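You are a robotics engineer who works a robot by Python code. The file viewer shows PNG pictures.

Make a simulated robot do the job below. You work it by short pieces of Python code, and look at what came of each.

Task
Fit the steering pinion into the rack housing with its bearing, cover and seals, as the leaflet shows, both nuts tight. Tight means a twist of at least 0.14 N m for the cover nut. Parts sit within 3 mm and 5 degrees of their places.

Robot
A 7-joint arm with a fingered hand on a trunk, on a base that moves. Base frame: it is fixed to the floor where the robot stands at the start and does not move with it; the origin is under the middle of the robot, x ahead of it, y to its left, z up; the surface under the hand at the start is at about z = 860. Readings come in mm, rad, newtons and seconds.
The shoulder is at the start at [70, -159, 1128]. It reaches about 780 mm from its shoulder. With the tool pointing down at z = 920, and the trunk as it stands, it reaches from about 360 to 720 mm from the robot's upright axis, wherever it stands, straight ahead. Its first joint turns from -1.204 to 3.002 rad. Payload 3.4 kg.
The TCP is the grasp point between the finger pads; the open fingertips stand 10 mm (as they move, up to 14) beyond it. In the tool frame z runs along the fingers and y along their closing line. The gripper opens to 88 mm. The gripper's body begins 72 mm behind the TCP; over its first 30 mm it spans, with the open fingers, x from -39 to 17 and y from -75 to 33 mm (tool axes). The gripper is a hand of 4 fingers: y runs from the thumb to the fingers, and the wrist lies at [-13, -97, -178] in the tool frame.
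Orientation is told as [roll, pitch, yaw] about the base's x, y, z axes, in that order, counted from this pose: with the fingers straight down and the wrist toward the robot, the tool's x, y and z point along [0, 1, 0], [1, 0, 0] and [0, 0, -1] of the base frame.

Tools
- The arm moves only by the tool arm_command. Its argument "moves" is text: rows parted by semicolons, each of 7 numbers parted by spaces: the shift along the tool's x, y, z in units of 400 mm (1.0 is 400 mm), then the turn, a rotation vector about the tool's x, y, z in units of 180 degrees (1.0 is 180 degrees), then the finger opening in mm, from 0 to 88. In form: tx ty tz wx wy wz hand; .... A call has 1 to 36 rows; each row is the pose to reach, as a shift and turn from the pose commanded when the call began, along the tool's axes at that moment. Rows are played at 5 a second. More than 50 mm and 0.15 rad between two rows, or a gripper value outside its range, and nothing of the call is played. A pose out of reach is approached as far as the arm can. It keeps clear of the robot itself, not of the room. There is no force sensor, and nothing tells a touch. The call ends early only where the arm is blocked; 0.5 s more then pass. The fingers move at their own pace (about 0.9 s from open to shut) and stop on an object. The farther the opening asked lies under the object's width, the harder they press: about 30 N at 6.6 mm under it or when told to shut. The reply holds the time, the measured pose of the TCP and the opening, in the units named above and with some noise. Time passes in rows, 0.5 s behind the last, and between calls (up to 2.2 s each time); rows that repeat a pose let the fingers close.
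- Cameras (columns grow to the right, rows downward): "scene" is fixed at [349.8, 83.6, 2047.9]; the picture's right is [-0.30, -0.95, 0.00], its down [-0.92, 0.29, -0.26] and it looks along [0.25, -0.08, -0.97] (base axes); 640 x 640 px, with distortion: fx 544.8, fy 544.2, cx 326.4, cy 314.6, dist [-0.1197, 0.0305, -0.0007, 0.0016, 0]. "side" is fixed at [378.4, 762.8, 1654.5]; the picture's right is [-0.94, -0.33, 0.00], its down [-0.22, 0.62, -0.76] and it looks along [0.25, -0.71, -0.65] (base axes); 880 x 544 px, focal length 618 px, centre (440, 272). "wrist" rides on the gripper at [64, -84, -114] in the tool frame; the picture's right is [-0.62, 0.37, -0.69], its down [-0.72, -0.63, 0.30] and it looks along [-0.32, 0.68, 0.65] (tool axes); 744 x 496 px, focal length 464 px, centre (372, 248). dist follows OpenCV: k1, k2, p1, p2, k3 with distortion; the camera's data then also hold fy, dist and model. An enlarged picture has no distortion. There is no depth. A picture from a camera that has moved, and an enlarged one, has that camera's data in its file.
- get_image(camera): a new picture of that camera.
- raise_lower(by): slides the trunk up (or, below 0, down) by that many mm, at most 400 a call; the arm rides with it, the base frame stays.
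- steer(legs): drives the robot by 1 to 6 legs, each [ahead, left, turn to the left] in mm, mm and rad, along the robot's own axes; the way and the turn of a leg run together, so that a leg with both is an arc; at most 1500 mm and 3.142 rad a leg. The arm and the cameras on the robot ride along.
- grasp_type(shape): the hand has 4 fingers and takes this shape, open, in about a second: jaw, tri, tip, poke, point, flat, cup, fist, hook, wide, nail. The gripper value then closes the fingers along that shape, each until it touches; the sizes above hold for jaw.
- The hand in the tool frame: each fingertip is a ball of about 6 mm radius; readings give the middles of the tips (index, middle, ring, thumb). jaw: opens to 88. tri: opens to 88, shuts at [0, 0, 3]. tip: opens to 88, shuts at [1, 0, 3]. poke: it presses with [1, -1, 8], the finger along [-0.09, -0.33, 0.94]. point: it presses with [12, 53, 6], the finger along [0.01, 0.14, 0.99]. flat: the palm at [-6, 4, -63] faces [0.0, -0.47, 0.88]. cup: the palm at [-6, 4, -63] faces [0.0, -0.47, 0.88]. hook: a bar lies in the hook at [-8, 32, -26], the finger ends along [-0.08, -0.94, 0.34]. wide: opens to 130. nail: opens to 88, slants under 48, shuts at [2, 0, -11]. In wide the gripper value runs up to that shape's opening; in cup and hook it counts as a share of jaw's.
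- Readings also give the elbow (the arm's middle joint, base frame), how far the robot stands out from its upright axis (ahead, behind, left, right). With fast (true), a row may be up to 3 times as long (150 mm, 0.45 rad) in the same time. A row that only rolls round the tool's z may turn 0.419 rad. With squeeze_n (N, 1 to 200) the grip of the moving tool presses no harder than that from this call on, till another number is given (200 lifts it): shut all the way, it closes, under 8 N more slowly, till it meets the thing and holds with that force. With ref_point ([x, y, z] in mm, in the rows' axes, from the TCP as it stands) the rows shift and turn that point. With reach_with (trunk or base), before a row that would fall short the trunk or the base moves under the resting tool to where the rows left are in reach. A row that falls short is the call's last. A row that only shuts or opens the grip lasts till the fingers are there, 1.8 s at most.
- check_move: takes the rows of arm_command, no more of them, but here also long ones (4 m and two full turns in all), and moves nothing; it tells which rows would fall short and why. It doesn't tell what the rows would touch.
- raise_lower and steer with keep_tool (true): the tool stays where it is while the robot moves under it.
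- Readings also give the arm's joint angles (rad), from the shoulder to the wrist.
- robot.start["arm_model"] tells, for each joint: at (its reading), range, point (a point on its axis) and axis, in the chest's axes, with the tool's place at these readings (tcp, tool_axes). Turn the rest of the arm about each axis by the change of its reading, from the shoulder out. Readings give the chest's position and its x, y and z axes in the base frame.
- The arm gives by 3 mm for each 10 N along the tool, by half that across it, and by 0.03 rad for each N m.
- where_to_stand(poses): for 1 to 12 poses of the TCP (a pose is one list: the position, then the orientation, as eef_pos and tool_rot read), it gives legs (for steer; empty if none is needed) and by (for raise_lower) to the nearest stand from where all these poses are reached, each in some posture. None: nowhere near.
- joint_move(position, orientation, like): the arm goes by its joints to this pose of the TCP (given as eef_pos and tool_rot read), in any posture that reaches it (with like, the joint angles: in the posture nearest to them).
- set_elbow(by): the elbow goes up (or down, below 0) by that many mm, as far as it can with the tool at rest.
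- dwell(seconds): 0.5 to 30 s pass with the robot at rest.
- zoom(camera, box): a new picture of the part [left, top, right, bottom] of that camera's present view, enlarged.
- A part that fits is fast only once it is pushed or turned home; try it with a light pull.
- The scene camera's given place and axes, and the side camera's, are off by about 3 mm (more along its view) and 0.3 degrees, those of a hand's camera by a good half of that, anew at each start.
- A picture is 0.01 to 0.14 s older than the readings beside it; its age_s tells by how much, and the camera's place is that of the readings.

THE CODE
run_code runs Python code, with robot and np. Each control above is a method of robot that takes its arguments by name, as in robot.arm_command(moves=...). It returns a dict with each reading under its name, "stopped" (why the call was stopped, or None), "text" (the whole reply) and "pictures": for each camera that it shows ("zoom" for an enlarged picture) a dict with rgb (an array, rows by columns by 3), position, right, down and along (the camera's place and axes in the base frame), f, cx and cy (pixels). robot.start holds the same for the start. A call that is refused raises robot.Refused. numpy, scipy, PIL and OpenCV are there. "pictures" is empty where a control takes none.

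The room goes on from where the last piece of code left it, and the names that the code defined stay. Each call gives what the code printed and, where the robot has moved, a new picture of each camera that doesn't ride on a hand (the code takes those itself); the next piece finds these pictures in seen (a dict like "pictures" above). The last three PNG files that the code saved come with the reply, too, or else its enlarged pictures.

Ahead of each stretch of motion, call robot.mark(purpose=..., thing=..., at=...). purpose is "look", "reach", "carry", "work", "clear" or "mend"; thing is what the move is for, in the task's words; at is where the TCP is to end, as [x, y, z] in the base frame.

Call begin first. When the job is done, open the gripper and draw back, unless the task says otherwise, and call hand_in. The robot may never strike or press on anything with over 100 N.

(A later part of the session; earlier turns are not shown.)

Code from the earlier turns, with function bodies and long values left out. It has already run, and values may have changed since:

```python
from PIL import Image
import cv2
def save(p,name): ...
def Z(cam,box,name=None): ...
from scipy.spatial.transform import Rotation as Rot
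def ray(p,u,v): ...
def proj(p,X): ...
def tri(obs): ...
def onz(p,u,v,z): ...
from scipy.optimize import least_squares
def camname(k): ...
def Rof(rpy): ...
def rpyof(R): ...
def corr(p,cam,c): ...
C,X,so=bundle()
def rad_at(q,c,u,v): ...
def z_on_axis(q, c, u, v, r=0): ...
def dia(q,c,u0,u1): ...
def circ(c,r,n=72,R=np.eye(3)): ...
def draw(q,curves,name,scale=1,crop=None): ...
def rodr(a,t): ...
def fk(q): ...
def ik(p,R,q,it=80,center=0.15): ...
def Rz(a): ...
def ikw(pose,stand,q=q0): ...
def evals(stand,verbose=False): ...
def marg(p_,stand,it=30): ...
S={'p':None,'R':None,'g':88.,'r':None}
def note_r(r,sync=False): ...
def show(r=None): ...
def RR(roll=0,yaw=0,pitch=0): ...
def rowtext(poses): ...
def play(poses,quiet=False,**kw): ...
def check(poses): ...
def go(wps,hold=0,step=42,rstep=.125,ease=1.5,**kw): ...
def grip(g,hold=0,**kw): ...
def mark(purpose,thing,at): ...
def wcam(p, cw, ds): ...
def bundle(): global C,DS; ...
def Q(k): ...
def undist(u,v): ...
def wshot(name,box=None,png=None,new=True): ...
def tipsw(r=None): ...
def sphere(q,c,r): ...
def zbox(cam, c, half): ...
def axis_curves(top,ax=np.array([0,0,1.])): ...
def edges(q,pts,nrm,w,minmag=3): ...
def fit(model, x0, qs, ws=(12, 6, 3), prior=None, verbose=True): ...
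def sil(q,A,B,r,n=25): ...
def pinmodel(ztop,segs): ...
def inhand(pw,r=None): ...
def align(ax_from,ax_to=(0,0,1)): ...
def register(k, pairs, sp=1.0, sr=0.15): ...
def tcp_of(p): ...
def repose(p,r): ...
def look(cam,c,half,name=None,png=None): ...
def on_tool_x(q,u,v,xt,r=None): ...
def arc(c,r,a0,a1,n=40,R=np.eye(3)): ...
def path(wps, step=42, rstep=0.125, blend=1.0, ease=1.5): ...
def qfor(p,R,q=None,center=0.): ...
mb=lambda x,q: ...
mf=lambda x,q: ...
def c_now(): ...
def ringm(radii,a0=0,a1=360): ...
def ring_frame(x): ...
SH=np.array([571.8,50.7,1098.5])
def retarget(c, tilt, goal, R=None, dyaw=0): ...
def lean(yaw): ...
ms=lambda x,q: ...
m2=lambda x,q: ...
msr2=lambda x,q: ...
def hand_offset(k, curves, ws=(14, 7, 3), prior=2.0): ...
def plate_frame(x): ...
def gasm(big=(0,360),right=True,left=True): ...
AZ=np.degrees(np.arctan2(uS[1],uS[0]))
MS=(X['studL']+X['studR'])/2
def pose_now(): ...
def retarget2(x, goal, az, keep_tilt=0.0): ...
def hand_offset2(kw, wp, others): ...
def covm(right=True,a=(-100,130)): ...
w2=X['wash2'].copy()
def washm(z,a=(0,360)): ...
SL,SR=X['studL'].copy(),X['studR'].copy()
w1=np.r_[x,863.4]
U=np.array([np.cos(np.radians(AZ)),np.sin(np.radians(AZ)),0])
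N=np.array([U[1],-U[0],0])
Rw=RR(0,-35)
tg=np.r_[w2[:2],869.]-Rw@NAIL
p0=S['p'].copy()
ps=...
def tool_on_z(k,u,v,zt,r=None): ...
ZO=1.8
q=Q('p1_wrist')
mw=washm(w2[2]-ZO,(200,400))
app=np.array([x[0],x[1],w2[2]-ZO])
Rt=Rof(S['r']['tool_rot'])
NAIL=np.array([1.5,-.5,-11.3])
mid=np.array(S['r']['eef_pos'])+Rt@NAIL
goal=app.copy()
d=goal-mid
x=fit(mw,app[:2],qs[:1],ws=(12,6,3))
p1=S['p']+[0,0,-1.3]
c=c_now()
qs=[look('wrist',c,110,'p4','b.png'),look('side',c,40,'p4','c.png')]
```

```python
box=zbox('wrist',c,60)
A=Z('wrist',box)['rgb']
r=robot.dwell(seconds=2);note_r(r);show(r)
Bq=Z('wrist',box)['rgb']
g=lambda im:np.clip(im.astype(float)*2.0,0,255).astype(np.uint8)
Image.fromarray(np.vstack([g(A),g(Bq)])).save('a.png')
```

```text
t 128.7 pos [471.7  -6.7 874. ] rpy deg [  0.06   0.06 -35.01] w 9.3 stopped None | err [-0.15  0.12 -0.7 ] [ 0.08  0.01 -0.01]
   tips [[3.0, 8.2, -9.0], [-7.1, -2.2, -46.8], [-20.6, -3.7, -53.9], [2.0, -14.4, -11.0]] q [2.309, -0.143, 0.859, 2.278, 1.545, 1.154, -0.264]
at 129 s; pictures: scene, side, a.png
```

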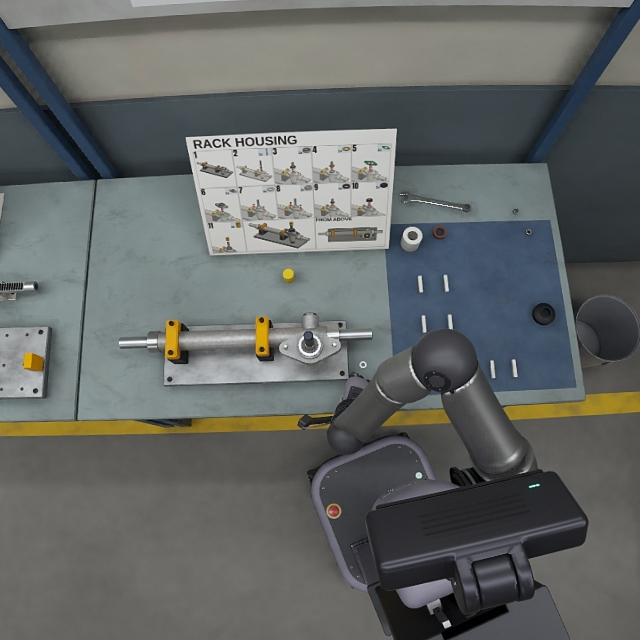

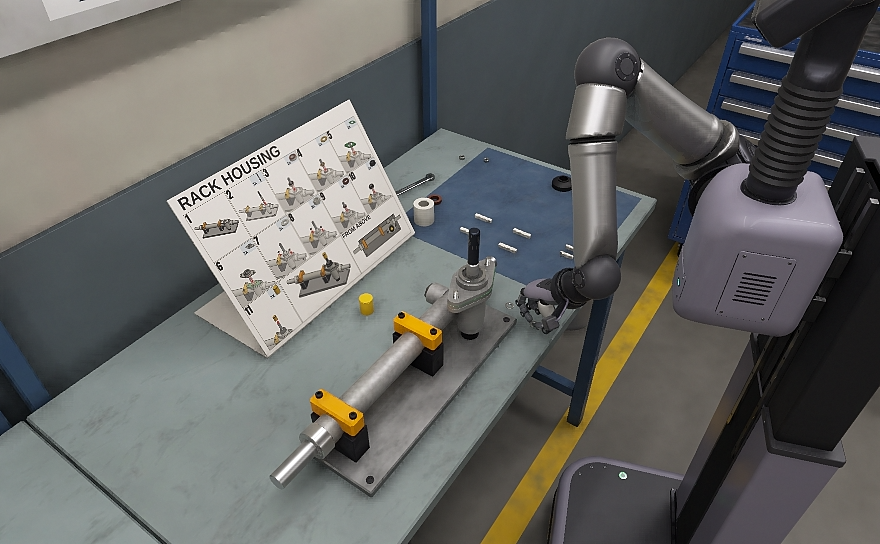

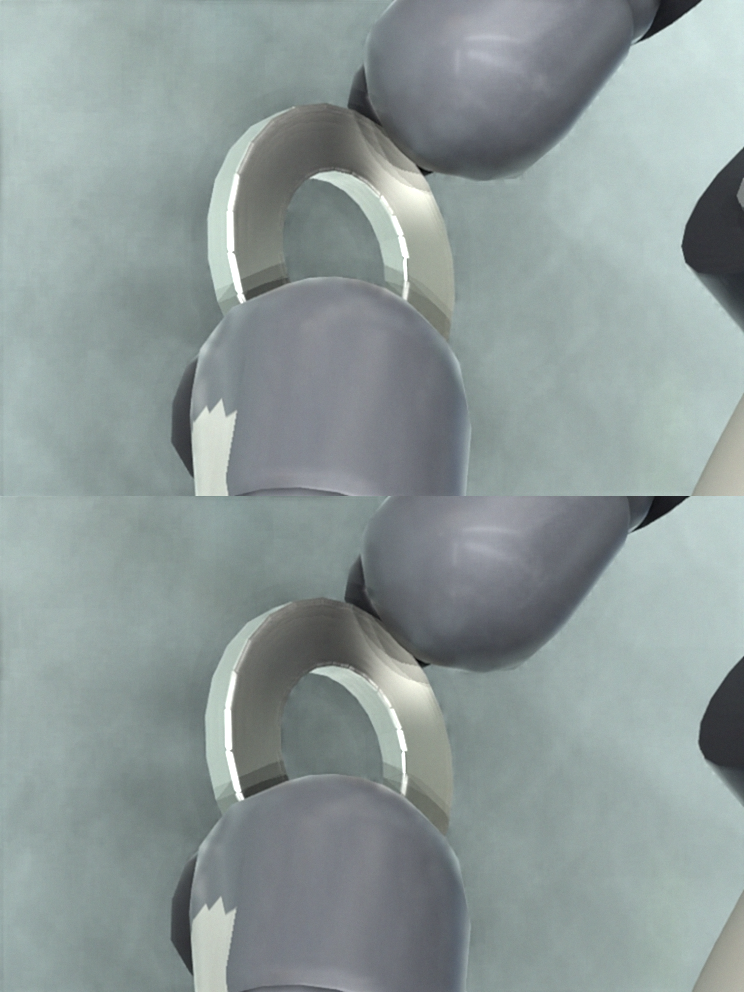

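```python
c=c_now();qs=[look('wrist',c,60,'p5'),look('side',c,40,'p5')]
def wtool(x,r=None):
    # washer pose given in the tool frame: centre of its top face, tilt about tool y and x
    r=r or S['r'];Rt=Rof(r['tool_rot']);Rl=Rt@Rot.from_rotvec([x[3]/100,x[4]/100,0]).as_matrix()@np.diag([1,-1,-1.])
    return np.array(r['eef_pos'])+Rt@x[:3],Rl
def wm(x,q):
    c,Rl=wtool(x);return [arc(c,7.7,-190,-10,40,Rl),arc(c,7.7,150,200,12,Rl),arc(c,4.3,-200,20,40,Rl)]
xw=fit(wm,[2.3,-2.5,-5.5,0,0],qs[:1],ws=(24,12,6,4),prior=[3,3,.7,8,8]);draw(qs[0],wm(xw,0),'a.png')
cW,Rl=wtool(xw);draw(qs[1],[circ(cW,7.8,R=Rl)],'b.png');print(Rl[:,2])
```

```text
fit [  4.86  -5.84 -10.4    4.58   2.78] median px 0.57 inl [(66, 92)]
[ 0.02 -0.05  1.  ]
at 129 s; pictures: a.png, b.png
```

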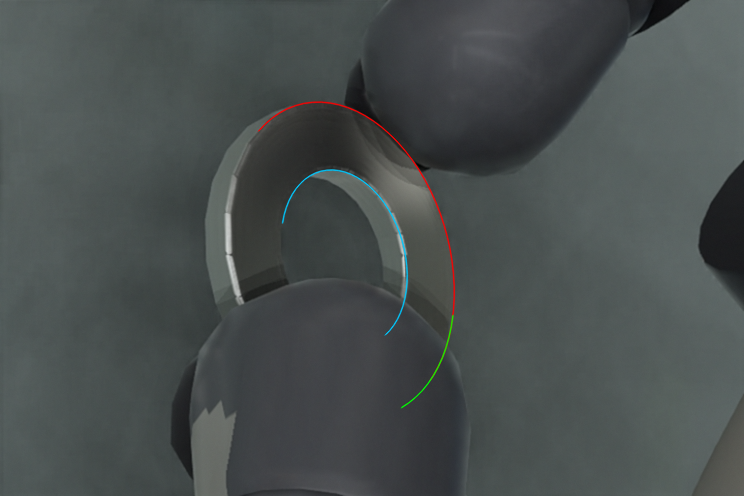

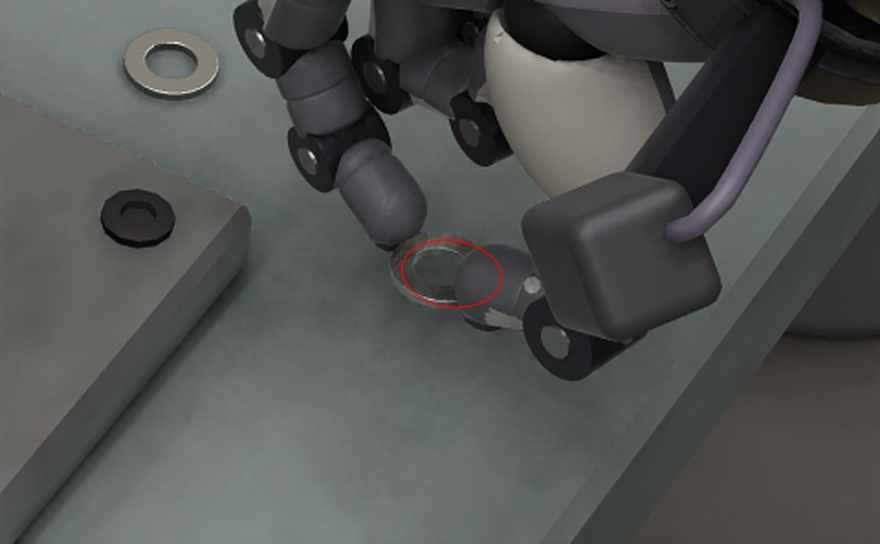

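```python
def wm(x,q):
    c,Rl=wtool(x);return [arc(c,7.97,-190,-10,40,Rl),arc(c,7.97,150,200,12,Rl),arc(c,4.42,-200,20,40,Rl)]
xw=fit(wm,[2.3,-2.5,-5.3,4,3],qs[:1],ws=(12,6,4),prior=[3,3,.05,8,8]);PART=xw[:3].copy()
Rh=RR(-8,0);h=SL+[0,0,7]-Rh@PART
p0=S['p'].copy()
ps=path([(p0+[0,10,110],RR(0,-28),None),(h-88*N+0*U+[0,0,16],RR(-6,-6),None),(h-10*N+3*U+[0,0,12],Rh,None,24),(h,Rh,None,8)],step=30,ease=2.2,rstep=.08)
check(ps);print(len(ps));r=play(ps)
c=c_now()
qs=[look('wrist',c,90,'p6'),look('side',c,36,'p6')]
for q,n in zip(qs[:2],'ab'): draw(q,[circ(c,7.9),SL],n+'.png')
```

```text
fit [ 2.   -1.81 -5.3   3.03  2.11] median px 0.39 inl [(65, 92)]
every row is in reach
fingertips at the last pose, as now bent (base frame): [[596.0, 98.0, 1023.0], [585.0, 93.0, 1061.0], [583.0, 80.0, 1070.0], [573.0, 97.0, 1024.0]]
16
t 132.1 pos [ 586.6   93.  1015. ] rpy deg [-8.08 -0.11 -0.23] w 9.3 stopped None | err [-0.39 -0.57  0.22] [-0.08 -0.11 -0.23]
   tips [[2.2, 9.9, -10.8], [-6.6, -3.1, -46.5], [-20.6, -4.9, -52.1], [1.6, -15.1, -10.1]] q [2.344, 0.012, 1.07, 1.775, 1.63, 1.218, -1.452]
at 132 s; pictures: scene, side, a.png, b.png
```

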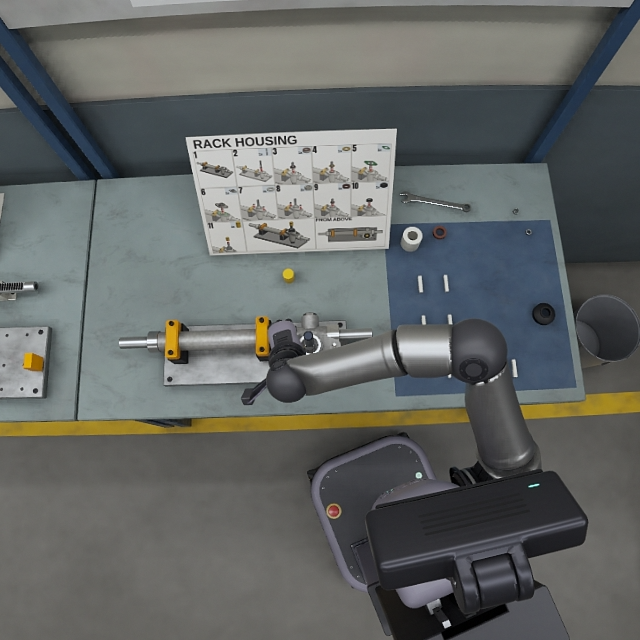

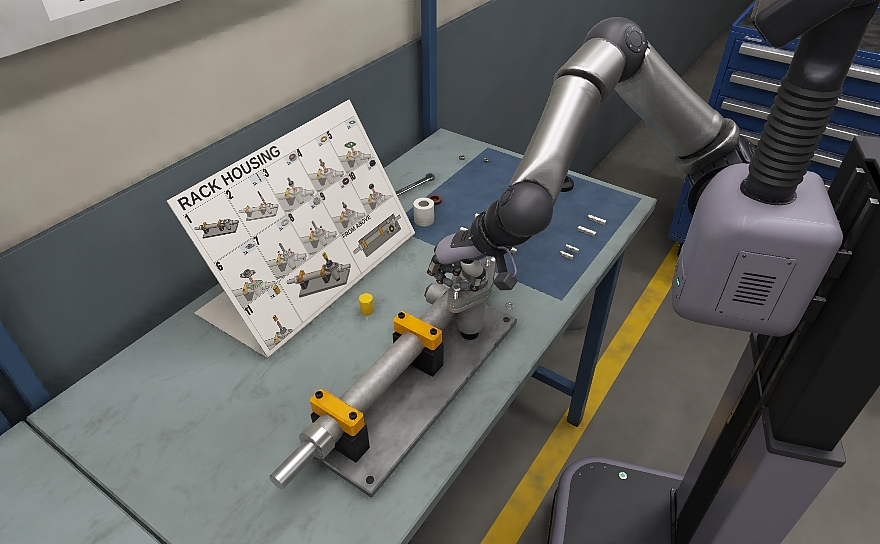

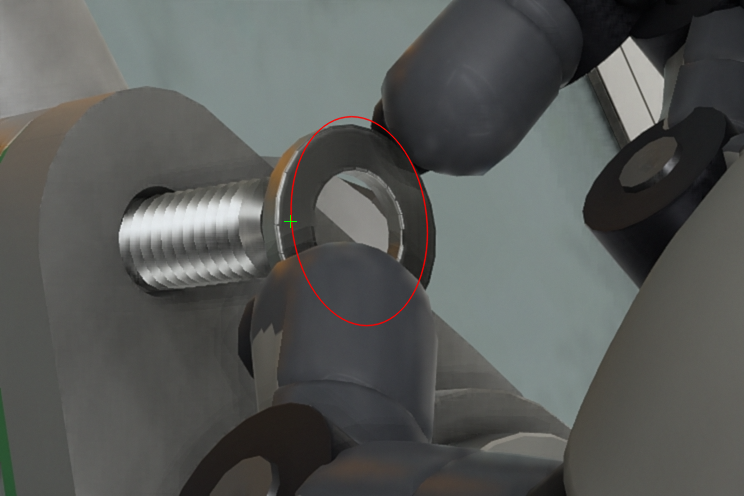

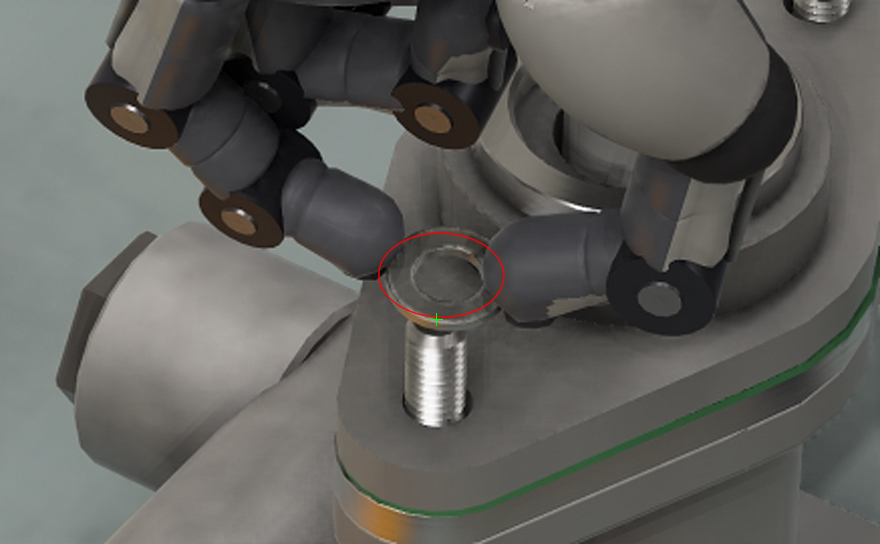

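```python
PZ=999.7
def studcv(q,s): return sil(q,s-[0,0,10],s-[0,0,2],3.95,16)
def hole_center_fit(q,s,a):
    return arc(np.r_[s[:2],PZ],4.5,a[0],a[1],24)
def dark(q,k=1.8):
    q=dict(q);q['rgb']=np.clip(q['rgb']*k,0,255).astype(np.uint8);q.pop('sm',None);return q
def ell(q,pts,x0,r):
    # ring pose from hand-picked rim points
    def res(x):
        cv=proj(q,circ(x[:3],r,180,ring_frame(x)));return np.array([np.linalg.norm(cv-p,axis=1).min() for p in pts])
    return res
qw,qd=qs
Image.fromarray(cv2.resize(dark(qd,2.0)['rgb'][200:440,340:560],None,fx=3,fy=3,interpolation=cv2.INTER_CUBIC)).save('b.png')
Image.fromarray(cv2.resize(dark(qw,2.0)['rgb'][100:320,100:460],None,fx=2.5,fy=2.5,interpolation=cv2.INTER_CUBIC)).save('a.png')
```

```text
at 132 s; pictures: b.png, a.png
```

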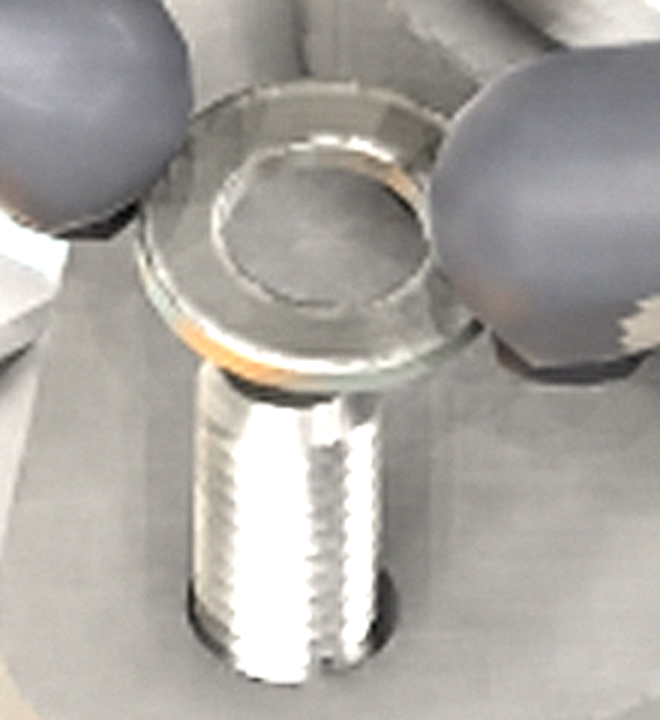

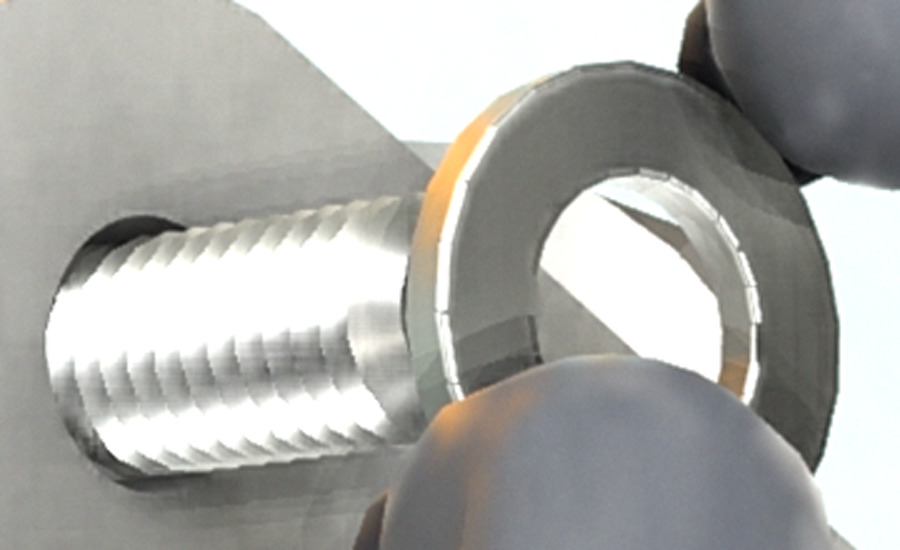

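```python
def curve_res(q,cv,pts):
    p=proj(q,cv);out=[]
    for t in np.atleast_2d(pts):
        i=np.linalg.norm(p-t,axis=1).argmin();i=min(max(i,1),len(p)-2);d=p[i+1]-p[i-1];d/=np.linalg.norm(d);out.append((t-p[i])@[-d[1],d[0]])
    return np.array(out)
Wo=np.array([(620,63),(550,80),(495,128),(460,195),(445,280),(448,350),(460,395),(740,108),(800,190),(830,280),(838,360),(822,455)])/2.5+[100,100]
Wi=np.array([(640,170),(590,186),(552,225),(536,280),(540,350),(700,198),(740,250),(760,320),(752,390)])/2.5+[100,100]
Do=np.array([(320,80),(240,93),(170,150),(143,225),(165,295),(240,350),(330,367),(410,355),(410,100)])/3+[340,200]
Di=np.array([(325,141),(255,160),(212,225),(245,285),(320,306),(400,285),(400,160)])/3+[340,200]
Ws=np.array([(200,229),(370,197),(180,470),(400,446)])/2.5+[100,100];Wt=np.array([(402,305)])/2.5+[100,100]
Ds=np.array([(196,450),(382,450),(194,580)])/3+[340,200];Dt=np.array([(285,406)])/3+[340,200]
def res(x):
    c,R,ho,s=x[:3],ring_frame(x),x[5:8],SL+x[8:11]
    sw=sil(qw,s-ho-[0,0,14],s-ho,3.95,60);sd_=sil(qd,s-[0,0,14],s,3.95,60)
    two=lambda q,L,pts:[min((curve_res(q,l,p)[0] for l in L),key=abs) for p in pts]
    return np.r_[curve_res(qw,circ(c-ho,7.85,180,R),Wo),curve_res(qw,circ(c-ho,4.4,180,R),Wi),curve_res(qd,circ(c,7.85,180,R),Do),curve_res(qd,circ(c,4.4,180,R),Di),
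      two(qw,sw,Ws),two(qd,sd_,Ds),curve_res(qw,circ(s-ho,3.05,180),Wt),curve_res(qd,circ(s,3.05,180),Dt),ho/1.5,x[8:11]/.2]
so=least_squares(res,np.r_[c,-8,10,0,0,0,0,0,0],diff_step=None);x=so.x
print('washer-stud',x[:3]-SL-x[8:11],'tilt',x[3:5],'ho',x[5:8],'stud',x[8:11]);print(so.fun.round(1))
print('in tool',inhand(x[:3]-x[5:8]))
```

```text
washer-stud [-1.33 -0.13  8.05] tilt [-6.64 13.8 ] ho [-0.15  0.28  0.43] stud [-0.11  0.01 -0.07]
[-0.8 -0.6 -0.5 -0.3 -0.3  0.5  0.   0.9 -0.3 -1.1 -0.8 -0.1  1.1 -0.2  0.7  0.5  0.8  0.4  0.7  1.2  1.2 -0.2  0.1 -2.2 -1.5 -0.1 -0.4 -0.8 -0.1
 -0.8  0.5  0.5  2.8  2.7  0.4  0.7  2.4  1.3 -0.3 -1.  -0.   0.1 -0.   0.2  0.6 -0.7 -0.1  0.2  0.3 -0.6  0.  -0.3]
in tool [ 2.11 -2.71 -5.66]
at 132 s; pictures: none, as the robot has not moved
```

```python
q=look('scene',SH,30,'p6');draw(q,[circ(SH,8.5),circ(SH,14.5)],'a.png')
```

```text
at 132 s; pictures: a.png
```

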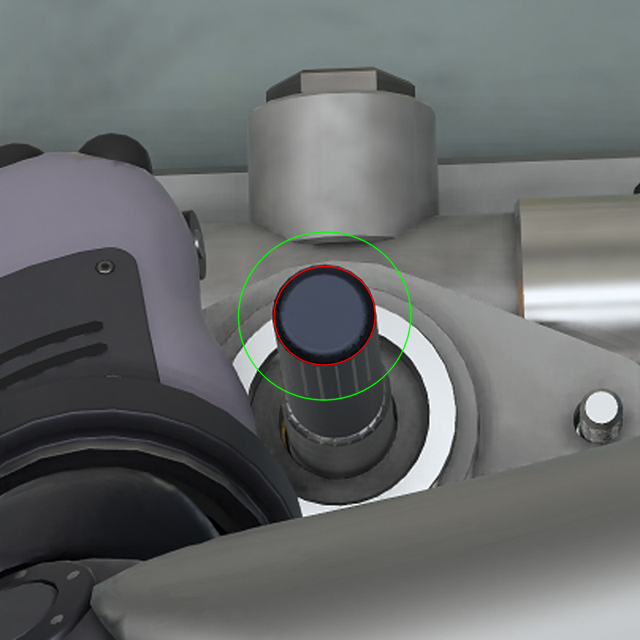

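```python
cw=x[:3]-x[8:11]
p1,R1=retarget(cw,(-6.2,4.4),SL+[0,0,4.5])
r=play([(S['p']+(p1-S['p'])*.6,Rot.from_rotvec(.6*Rot.from_matrix(R1@S['R'].T).as_rotvec()).as_matrix()@S['R'],0),(p1,R1,0),(p1-[0,0,1],R1,0)])
qs=[look('wrist',SL,90,'p7'),look('side',SL,36,'p7')];qw,qd=qs
Image.fromarray(cv2.resize(dark(qd,2.0)['rgb'][160:400,340:560],None,fx=3,fy=3,interpolation=cv2.INTER_CUBIC)).save('b.png')
Image.fromarray(cv2.resize(dark(qw,2.0)['rgb'][120:340,160:520],None,fx=2.5,fy=2.5,interpolation=cv2.INTER_CUBIC)).save('a.png')
```

```text
t 132.8 pos [ 587.4   93.3 1009.3] rpy deg [-5.44  3.27  0.23] w 9.3 stopped None | err [-0.54 -0.66 -0.64] [ 0.03 -0.29  0.15]
   tips [[2.2, 9.9, -10.8], [-6.6, -3.1, -46.5], [-20.6, -4.9, -52.1], [1.6, -15.1, -10.1]] q [2.311, 0.056, 1.075, 1.766, 1.653, 1.185, -1.487]
at 133 s; pictures: scene, side, b.png, a.png
```

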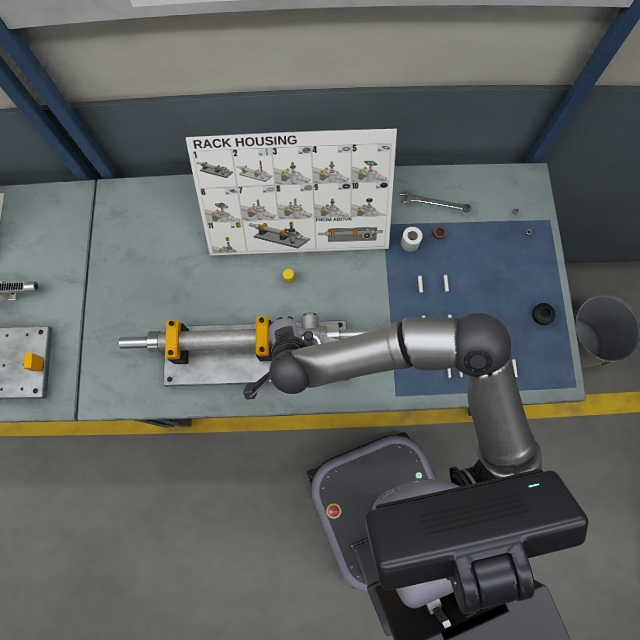

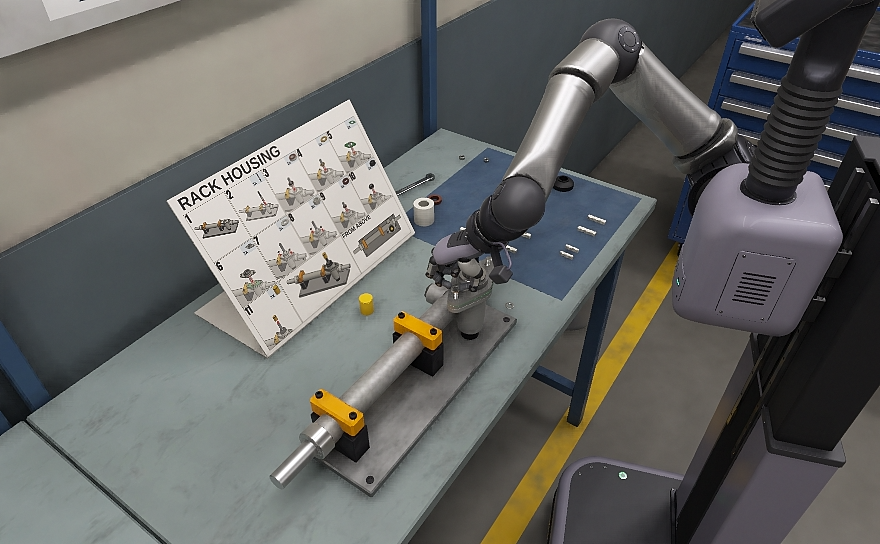

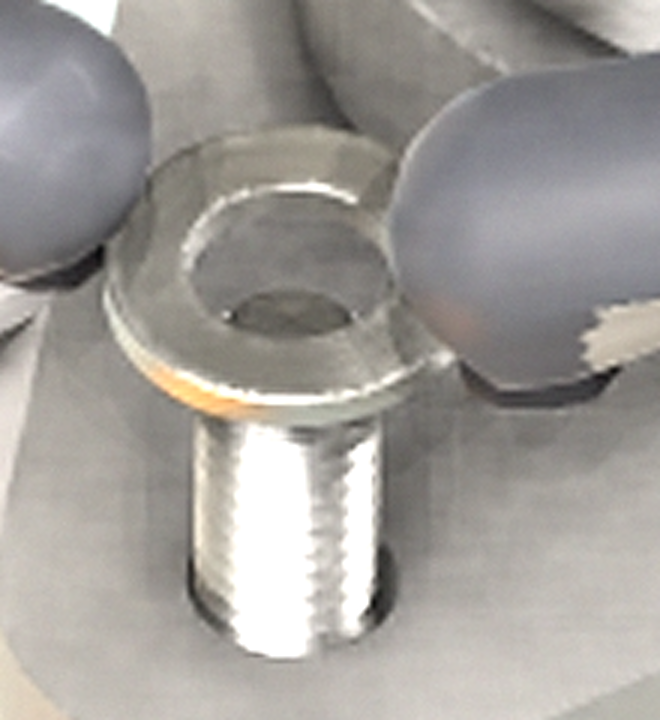

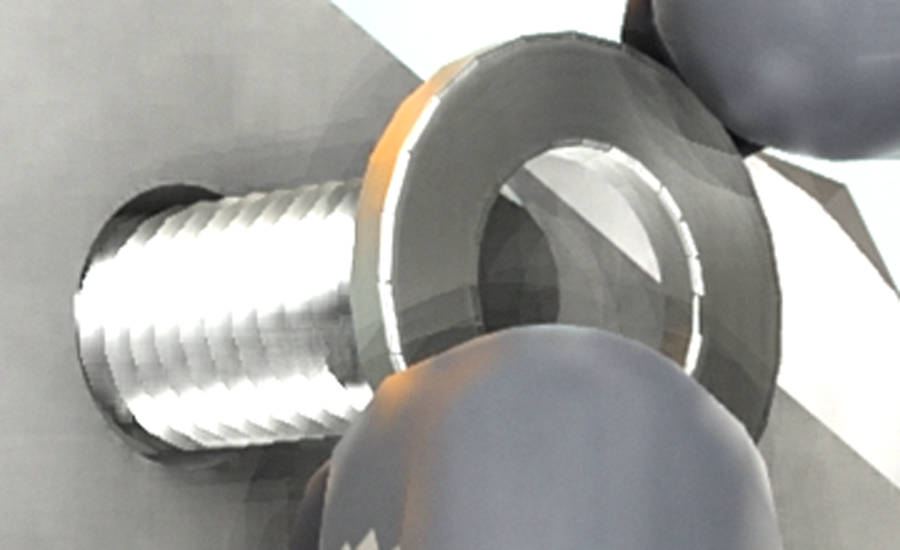

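```python
p0=S['p'].copy()
r=play([(p0-[0,0,z],S['R'],0) for z in (2,4.5,7,10,12)])
qs=[look('wrist',SL,90,'p8','a.png'),look('side',SL,36,'p8','b.png')]
```

```text
t 134.2 pos [588.1  94.5 997.9] rpy deg [-5.39  3.27  0.23] w 8.9 stopped None | err [ 0.16  0.54 -0.04] [ 0.09 -0.29  0.15]
   tips [[2.2, 9.9, -10.8], [-6.6, -3.1, -46.5], [-20.6, -4.9, -52.1], [2.5, -14.2, -10.9]] q [2.293, 0.045, 1.058, 1.775, 1.627, 1.166, -1.461]
at 134 s; pictures: scene, side, a.png, b.png
```

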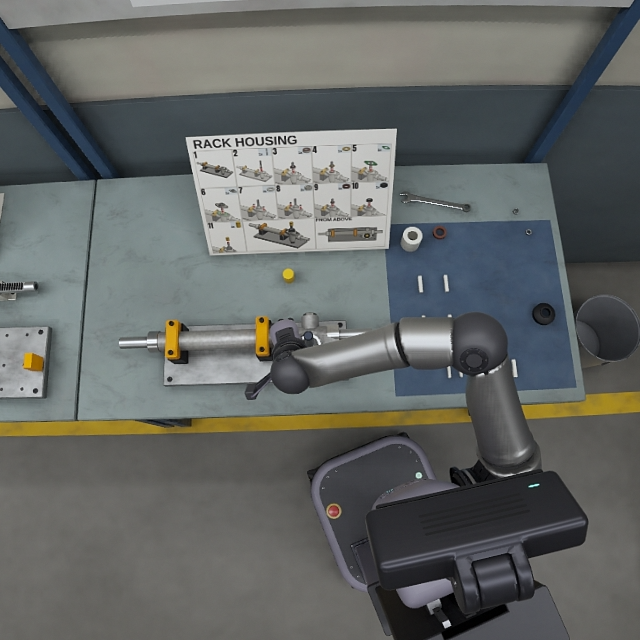

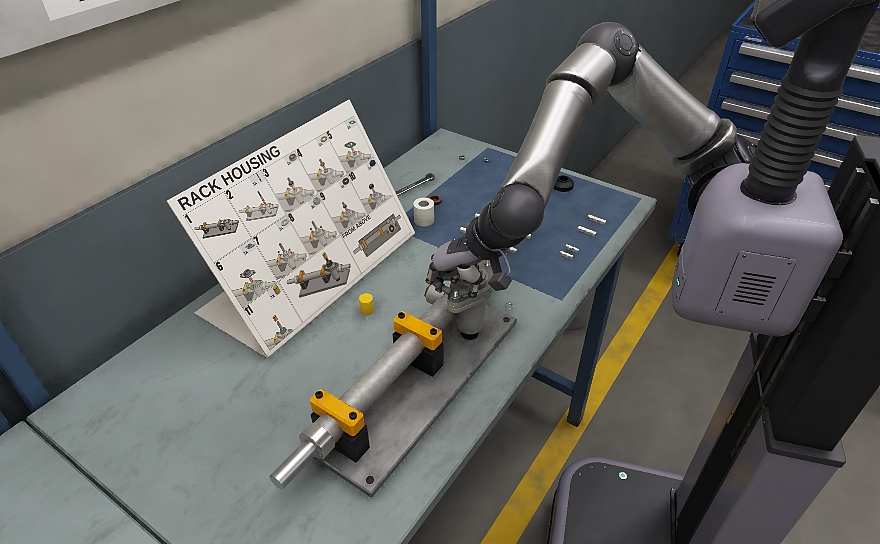

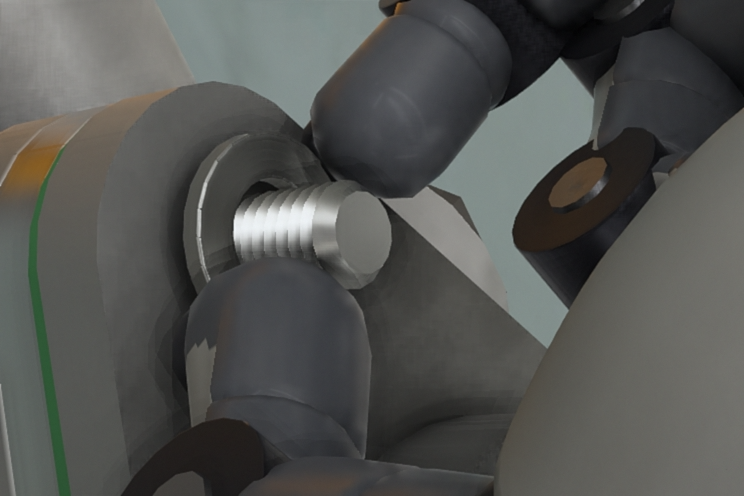

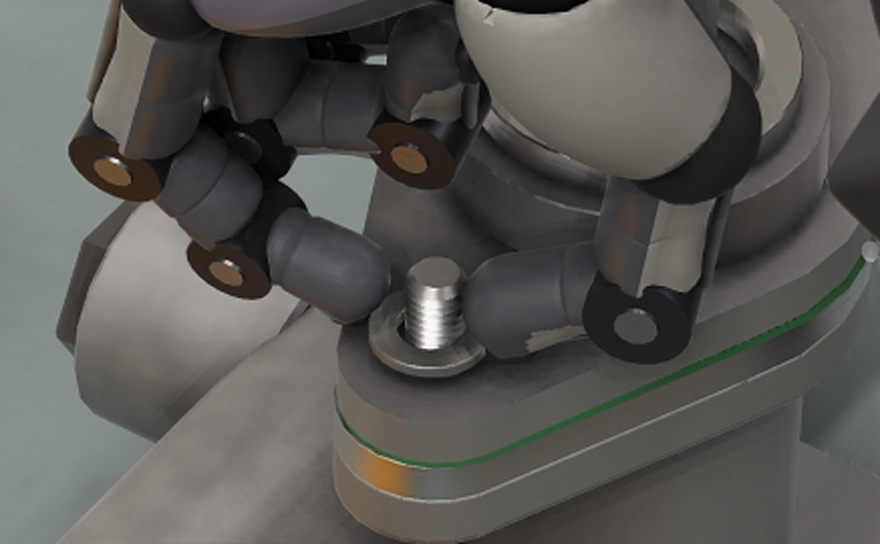

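```python
p0=S['p'].copy()
mark('clear','washer',p0+[0,0,26]-90*N)
r=play([(p0,S['R'],26)],quiet=True)
Rw=RR(0,-30);NAIL=np.array([1.9,-.4,-11.3])
tg=np.r_[w1[:2],867.5]-Rw@NAIL
ps=path([(p0+[0,0,24]+3*U,RR(-8,0),26,12),(p0+[0,0,30]+8*U-95*N,RR(-8,-8),26),(tg-45*N+[0,0,125],Rw,26),(tg-24*N+[0,0,50],Rw,26,30),(tg-14*N+[0,0,18],Rw,26,16),(tg+[0,0,13],Rw,26,10)],ease=1.2)
check(ps)
mark('mend','washer',tg)
r=play(ps)
qs=[look('wrist',w1,160,'q1'),look('side',w1+[0,0,30],70,'q1'),look('scene',SL,45,'q1','c.png')]
for q,n in zip(qs[:2],'abc'): draw(q,[circ(w1,7.9),circ(w1,4.15)]+[sphere(q,t,6) for t in tipsw()[[0,3]]],n+'.png')
```

```text
every row is in reach
fingertips at the last pose, as now bent (base frame): [[544.0, -62.0, 879.0], [521.0, -59.0, 908.0], [511.0, -70.0, 915.0], [510.0, -44.0, 879.0]]
t 139.2 pos [526.1 -54.1 868.8] rpy deg [ -0.17  -0.11 -29.91] w 25.3 stopped None | err [-0.7  0.8 -0.4] [-0.21 -0.01  0.09]
   tips [[1.1, 19.6, -11.4], [-8.1, -3.6, -39.2], [-21.5, -6.1, -47.5], [1.2, -20.0, -11.1]] q [2.264, 0.087, 0.684, 2.295, 1.279, 1.119, -0.435]
at 139 s; pictures: scene, side, c.png, a.png, b.png
```

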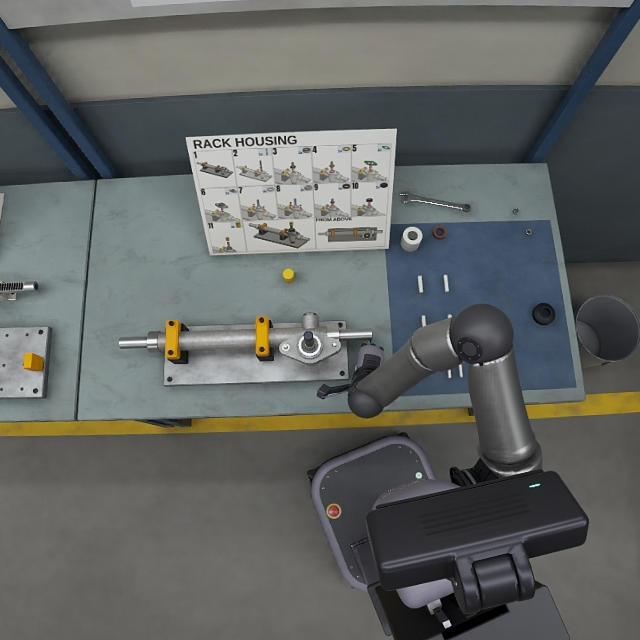

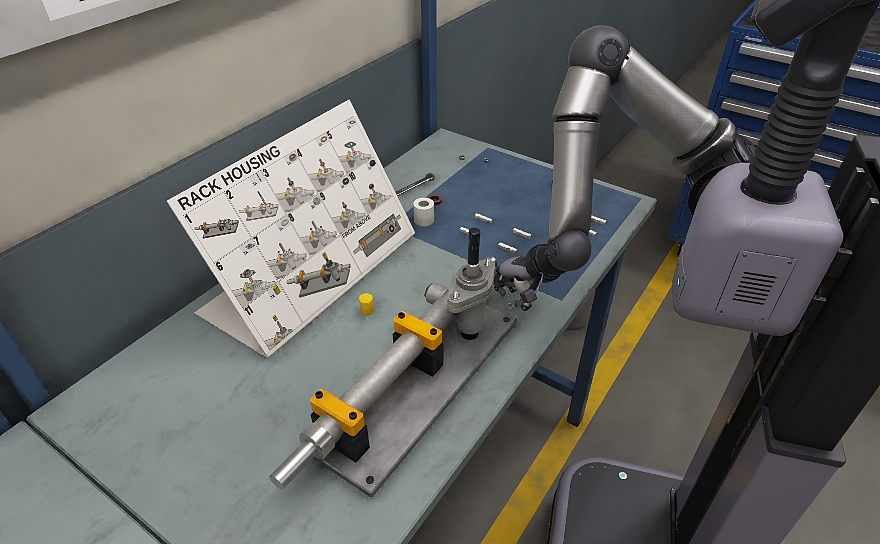

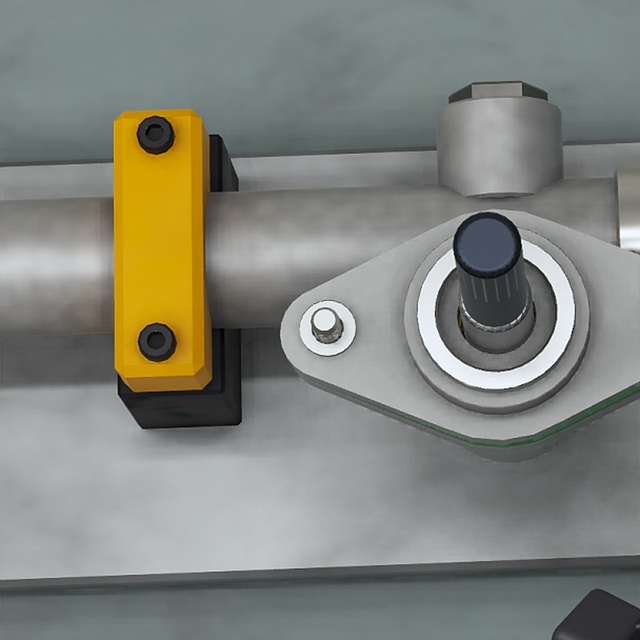

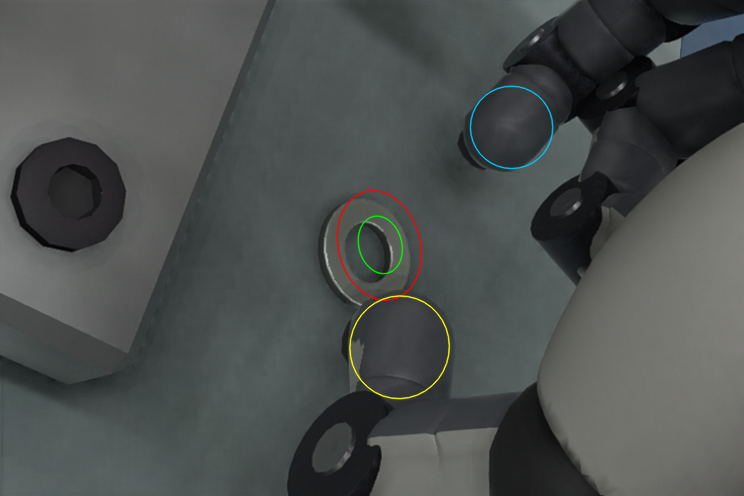

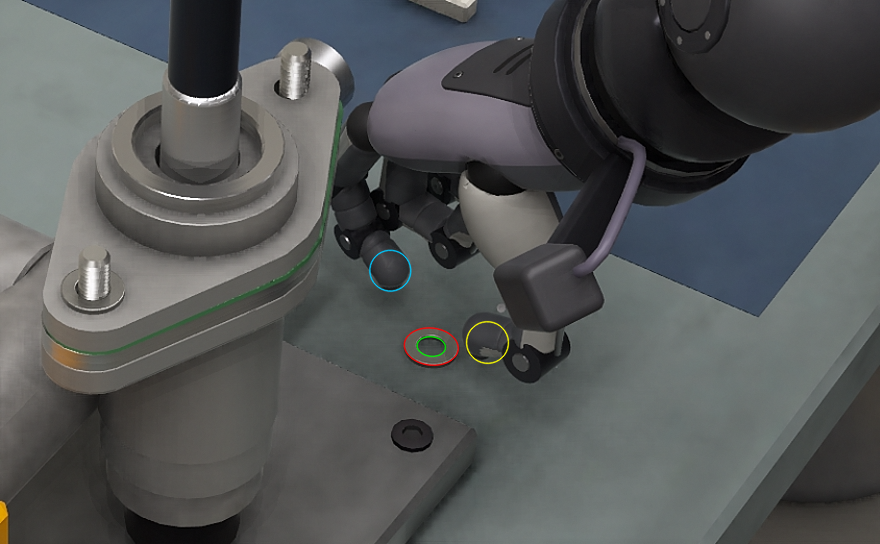

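```python
q=Q('q1_wrist');mw=washm(w1[2]-ZO,(200,400));x=fit(mw,w1[:2],[q],ws=(14,6,3));app=np.array([x[0],x[1],w1[2]-ZO])
Rt=Rof(S['r']['tool_rot']);NAIL=np.array([2.0,-.7,-11.3]);mid=np.array(S['r']['eef_pos'])+Rt@NAIL
goal=app.copy();goal[2]=861.8-ZO+6.6;d=goal-mid;print(app-w1,d)
r=go([(S['p']+d+[0,0,6],None,None,6),(S['p']+d,None,None,4)],ease=1)
qs=[look('wrist',w1,130,'q2')]
x=fit(mw,app[:2],qs[:1],ws=(12,6,3));draw(qs[0],mw(x,0),'a.png')
print('washer in tool',inhand([x[0],x[1],w2[2]-ZO]))
```

```text
fit [526.54 -52.44] median px 0.48 inl [(73, 80)]
[-0.86  0.62 -1.8 ] [  0.05  -0.46 -13.49]
t 140.2 pos [526.4 -54.9 854.9] rpy deg [ -0.17  -0.11 -29.91] w 25.5 stopped None | err [-0.45  0.46 -0.81] [-0.21 -0.01  0.09]
   tips [[2.1, 18.1, -10.9], [-8.1, -3.6, -39.2], [-21.5, -6.1, -47.5], [1.2, -20.0, -11.1]] q [2.224, 0.066, 0.663, 2.281, 1.241, 1.117, -0.398]
fit [526.61 -52.06] median px 0.51 inl [(80, 80)]
washer in tool [ 2.54 -1.22 -6.67]
at 140 s; pictures: scene, side, a.png
```

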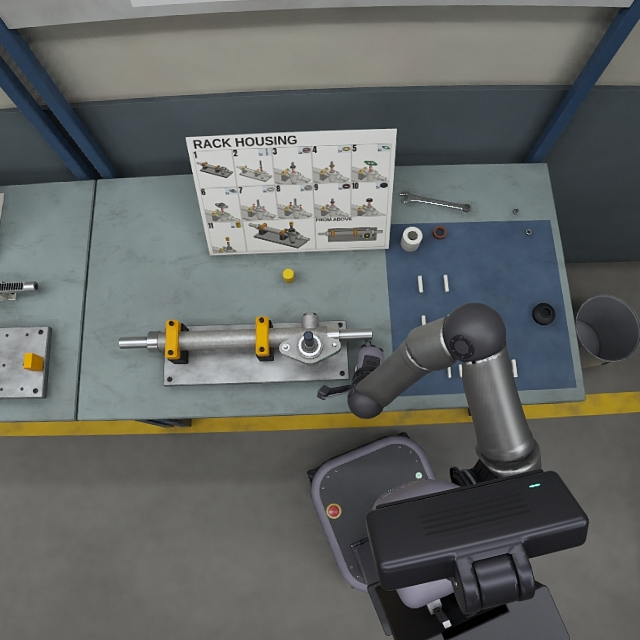

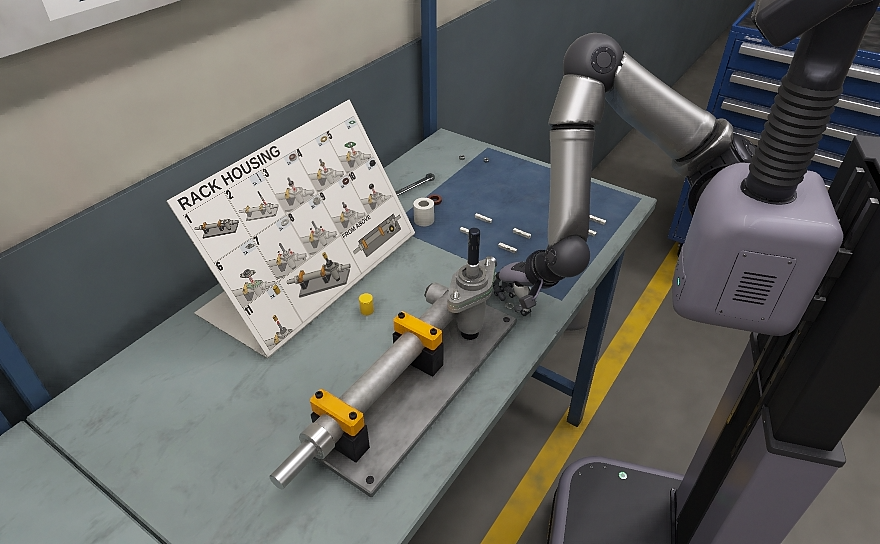

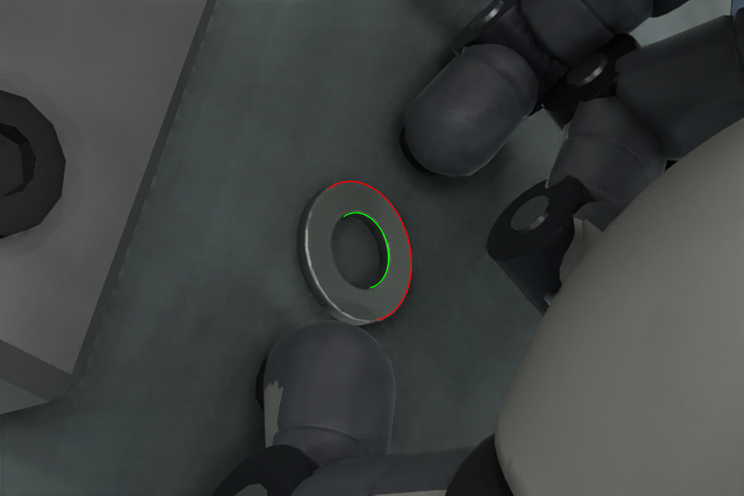

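```python
p1=S['p']+[0,0,-1.1]
r=play([(p1,S['R'],26),(p1,S['R'],0)],squeeze_n=5,quiet=True)
mark('carry','washer',SR+[0,0,-14])
r=play([(p1+[0,0,z]-n*N,S['R'],0) for z,n in ((4,0),(11,2),(17,8),(22,13))])
c=c_now()
qs=[look('wrist',c,60,'q3')]
xw=fit(wm,[2.1,-2.2,-5.4,3,2],qs[:1],ws=(20,10,6,4),prior=[3,3,.05,8,8]);draw(dark(qs[0]),wm(xw,0),'a.png')
```

```text
t 142.4 pos [515.1 -52.3 876.3] rpy deg [ -0.06  -0.11 -29.91] w 10.2 stopped None | err [ 0.79 -0.34 -0.31] [-0.11 -0.07  0.09]
   tips [[2.9, 9.2, -11.0], [-8.5, -2.4, -44.7], [-21.7, -5.3, -51.6], [1.9, -14.0, -12.4]] q [2.285, 0.08, 0.717, 2.328, 1.307, 1.138, -0.415]
fit [ 1.79 -1.34 -5.41  2.87 -0.6 ] median px 0.46 inl [(69, 92)]
at 142 s; pictures: scene, side, a.png
```

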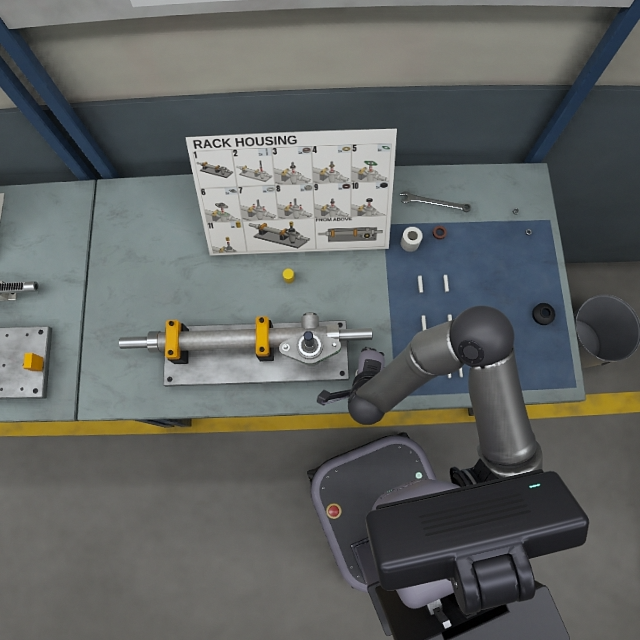

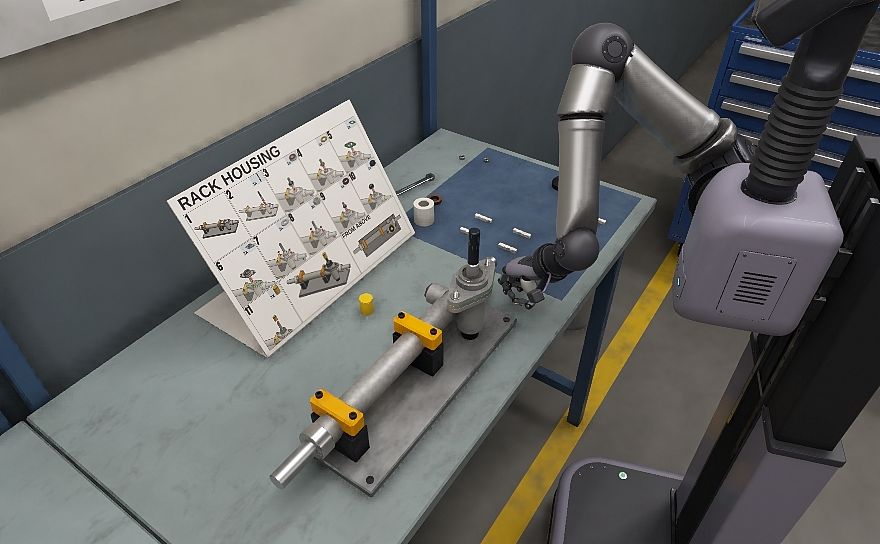

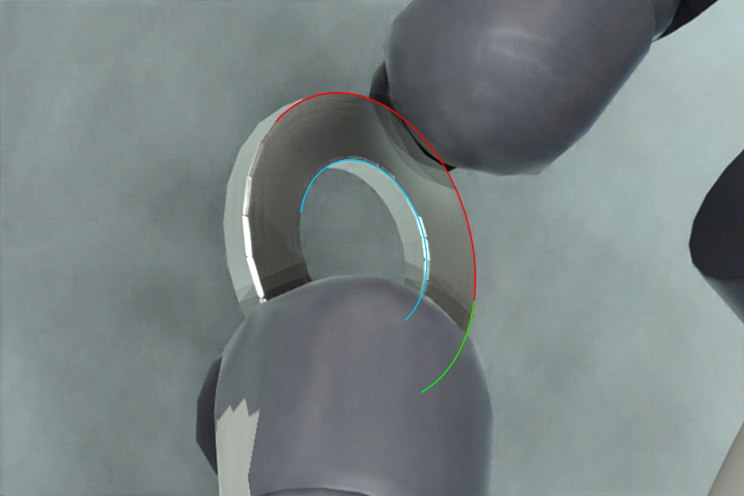

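```python
box=zbox('wrist',c,50)
A=Z('wrist',box)['rgb']
r=robot.dwell(seconds=2);note_r(r);show(r)
Bq=Z('wrist',box)['rgb']
Image.fromarray(np.vstack([g(A),g(Bq)])).save('a.png')
```

```text
t 144.4 pos [515.2 -52.3 876.2] rpy deg [ -0.17  -0.11 -29.91] w 10.2 stopped None | err [ 0.89 -0.34 -0.41] [-0.21 -0.01  0.09]
   tips [[2.9, 9.2, -11.0], [-8.5, -2.4, -44.7], [-21.7, -5.3, -51.6], [1.9, -14.0, -12.4]] q [2.285, 0.079, 0.717, 2.328, 1.309, 1.138, -0.415]
at 144 s; pictures: scene, side, a.png
```

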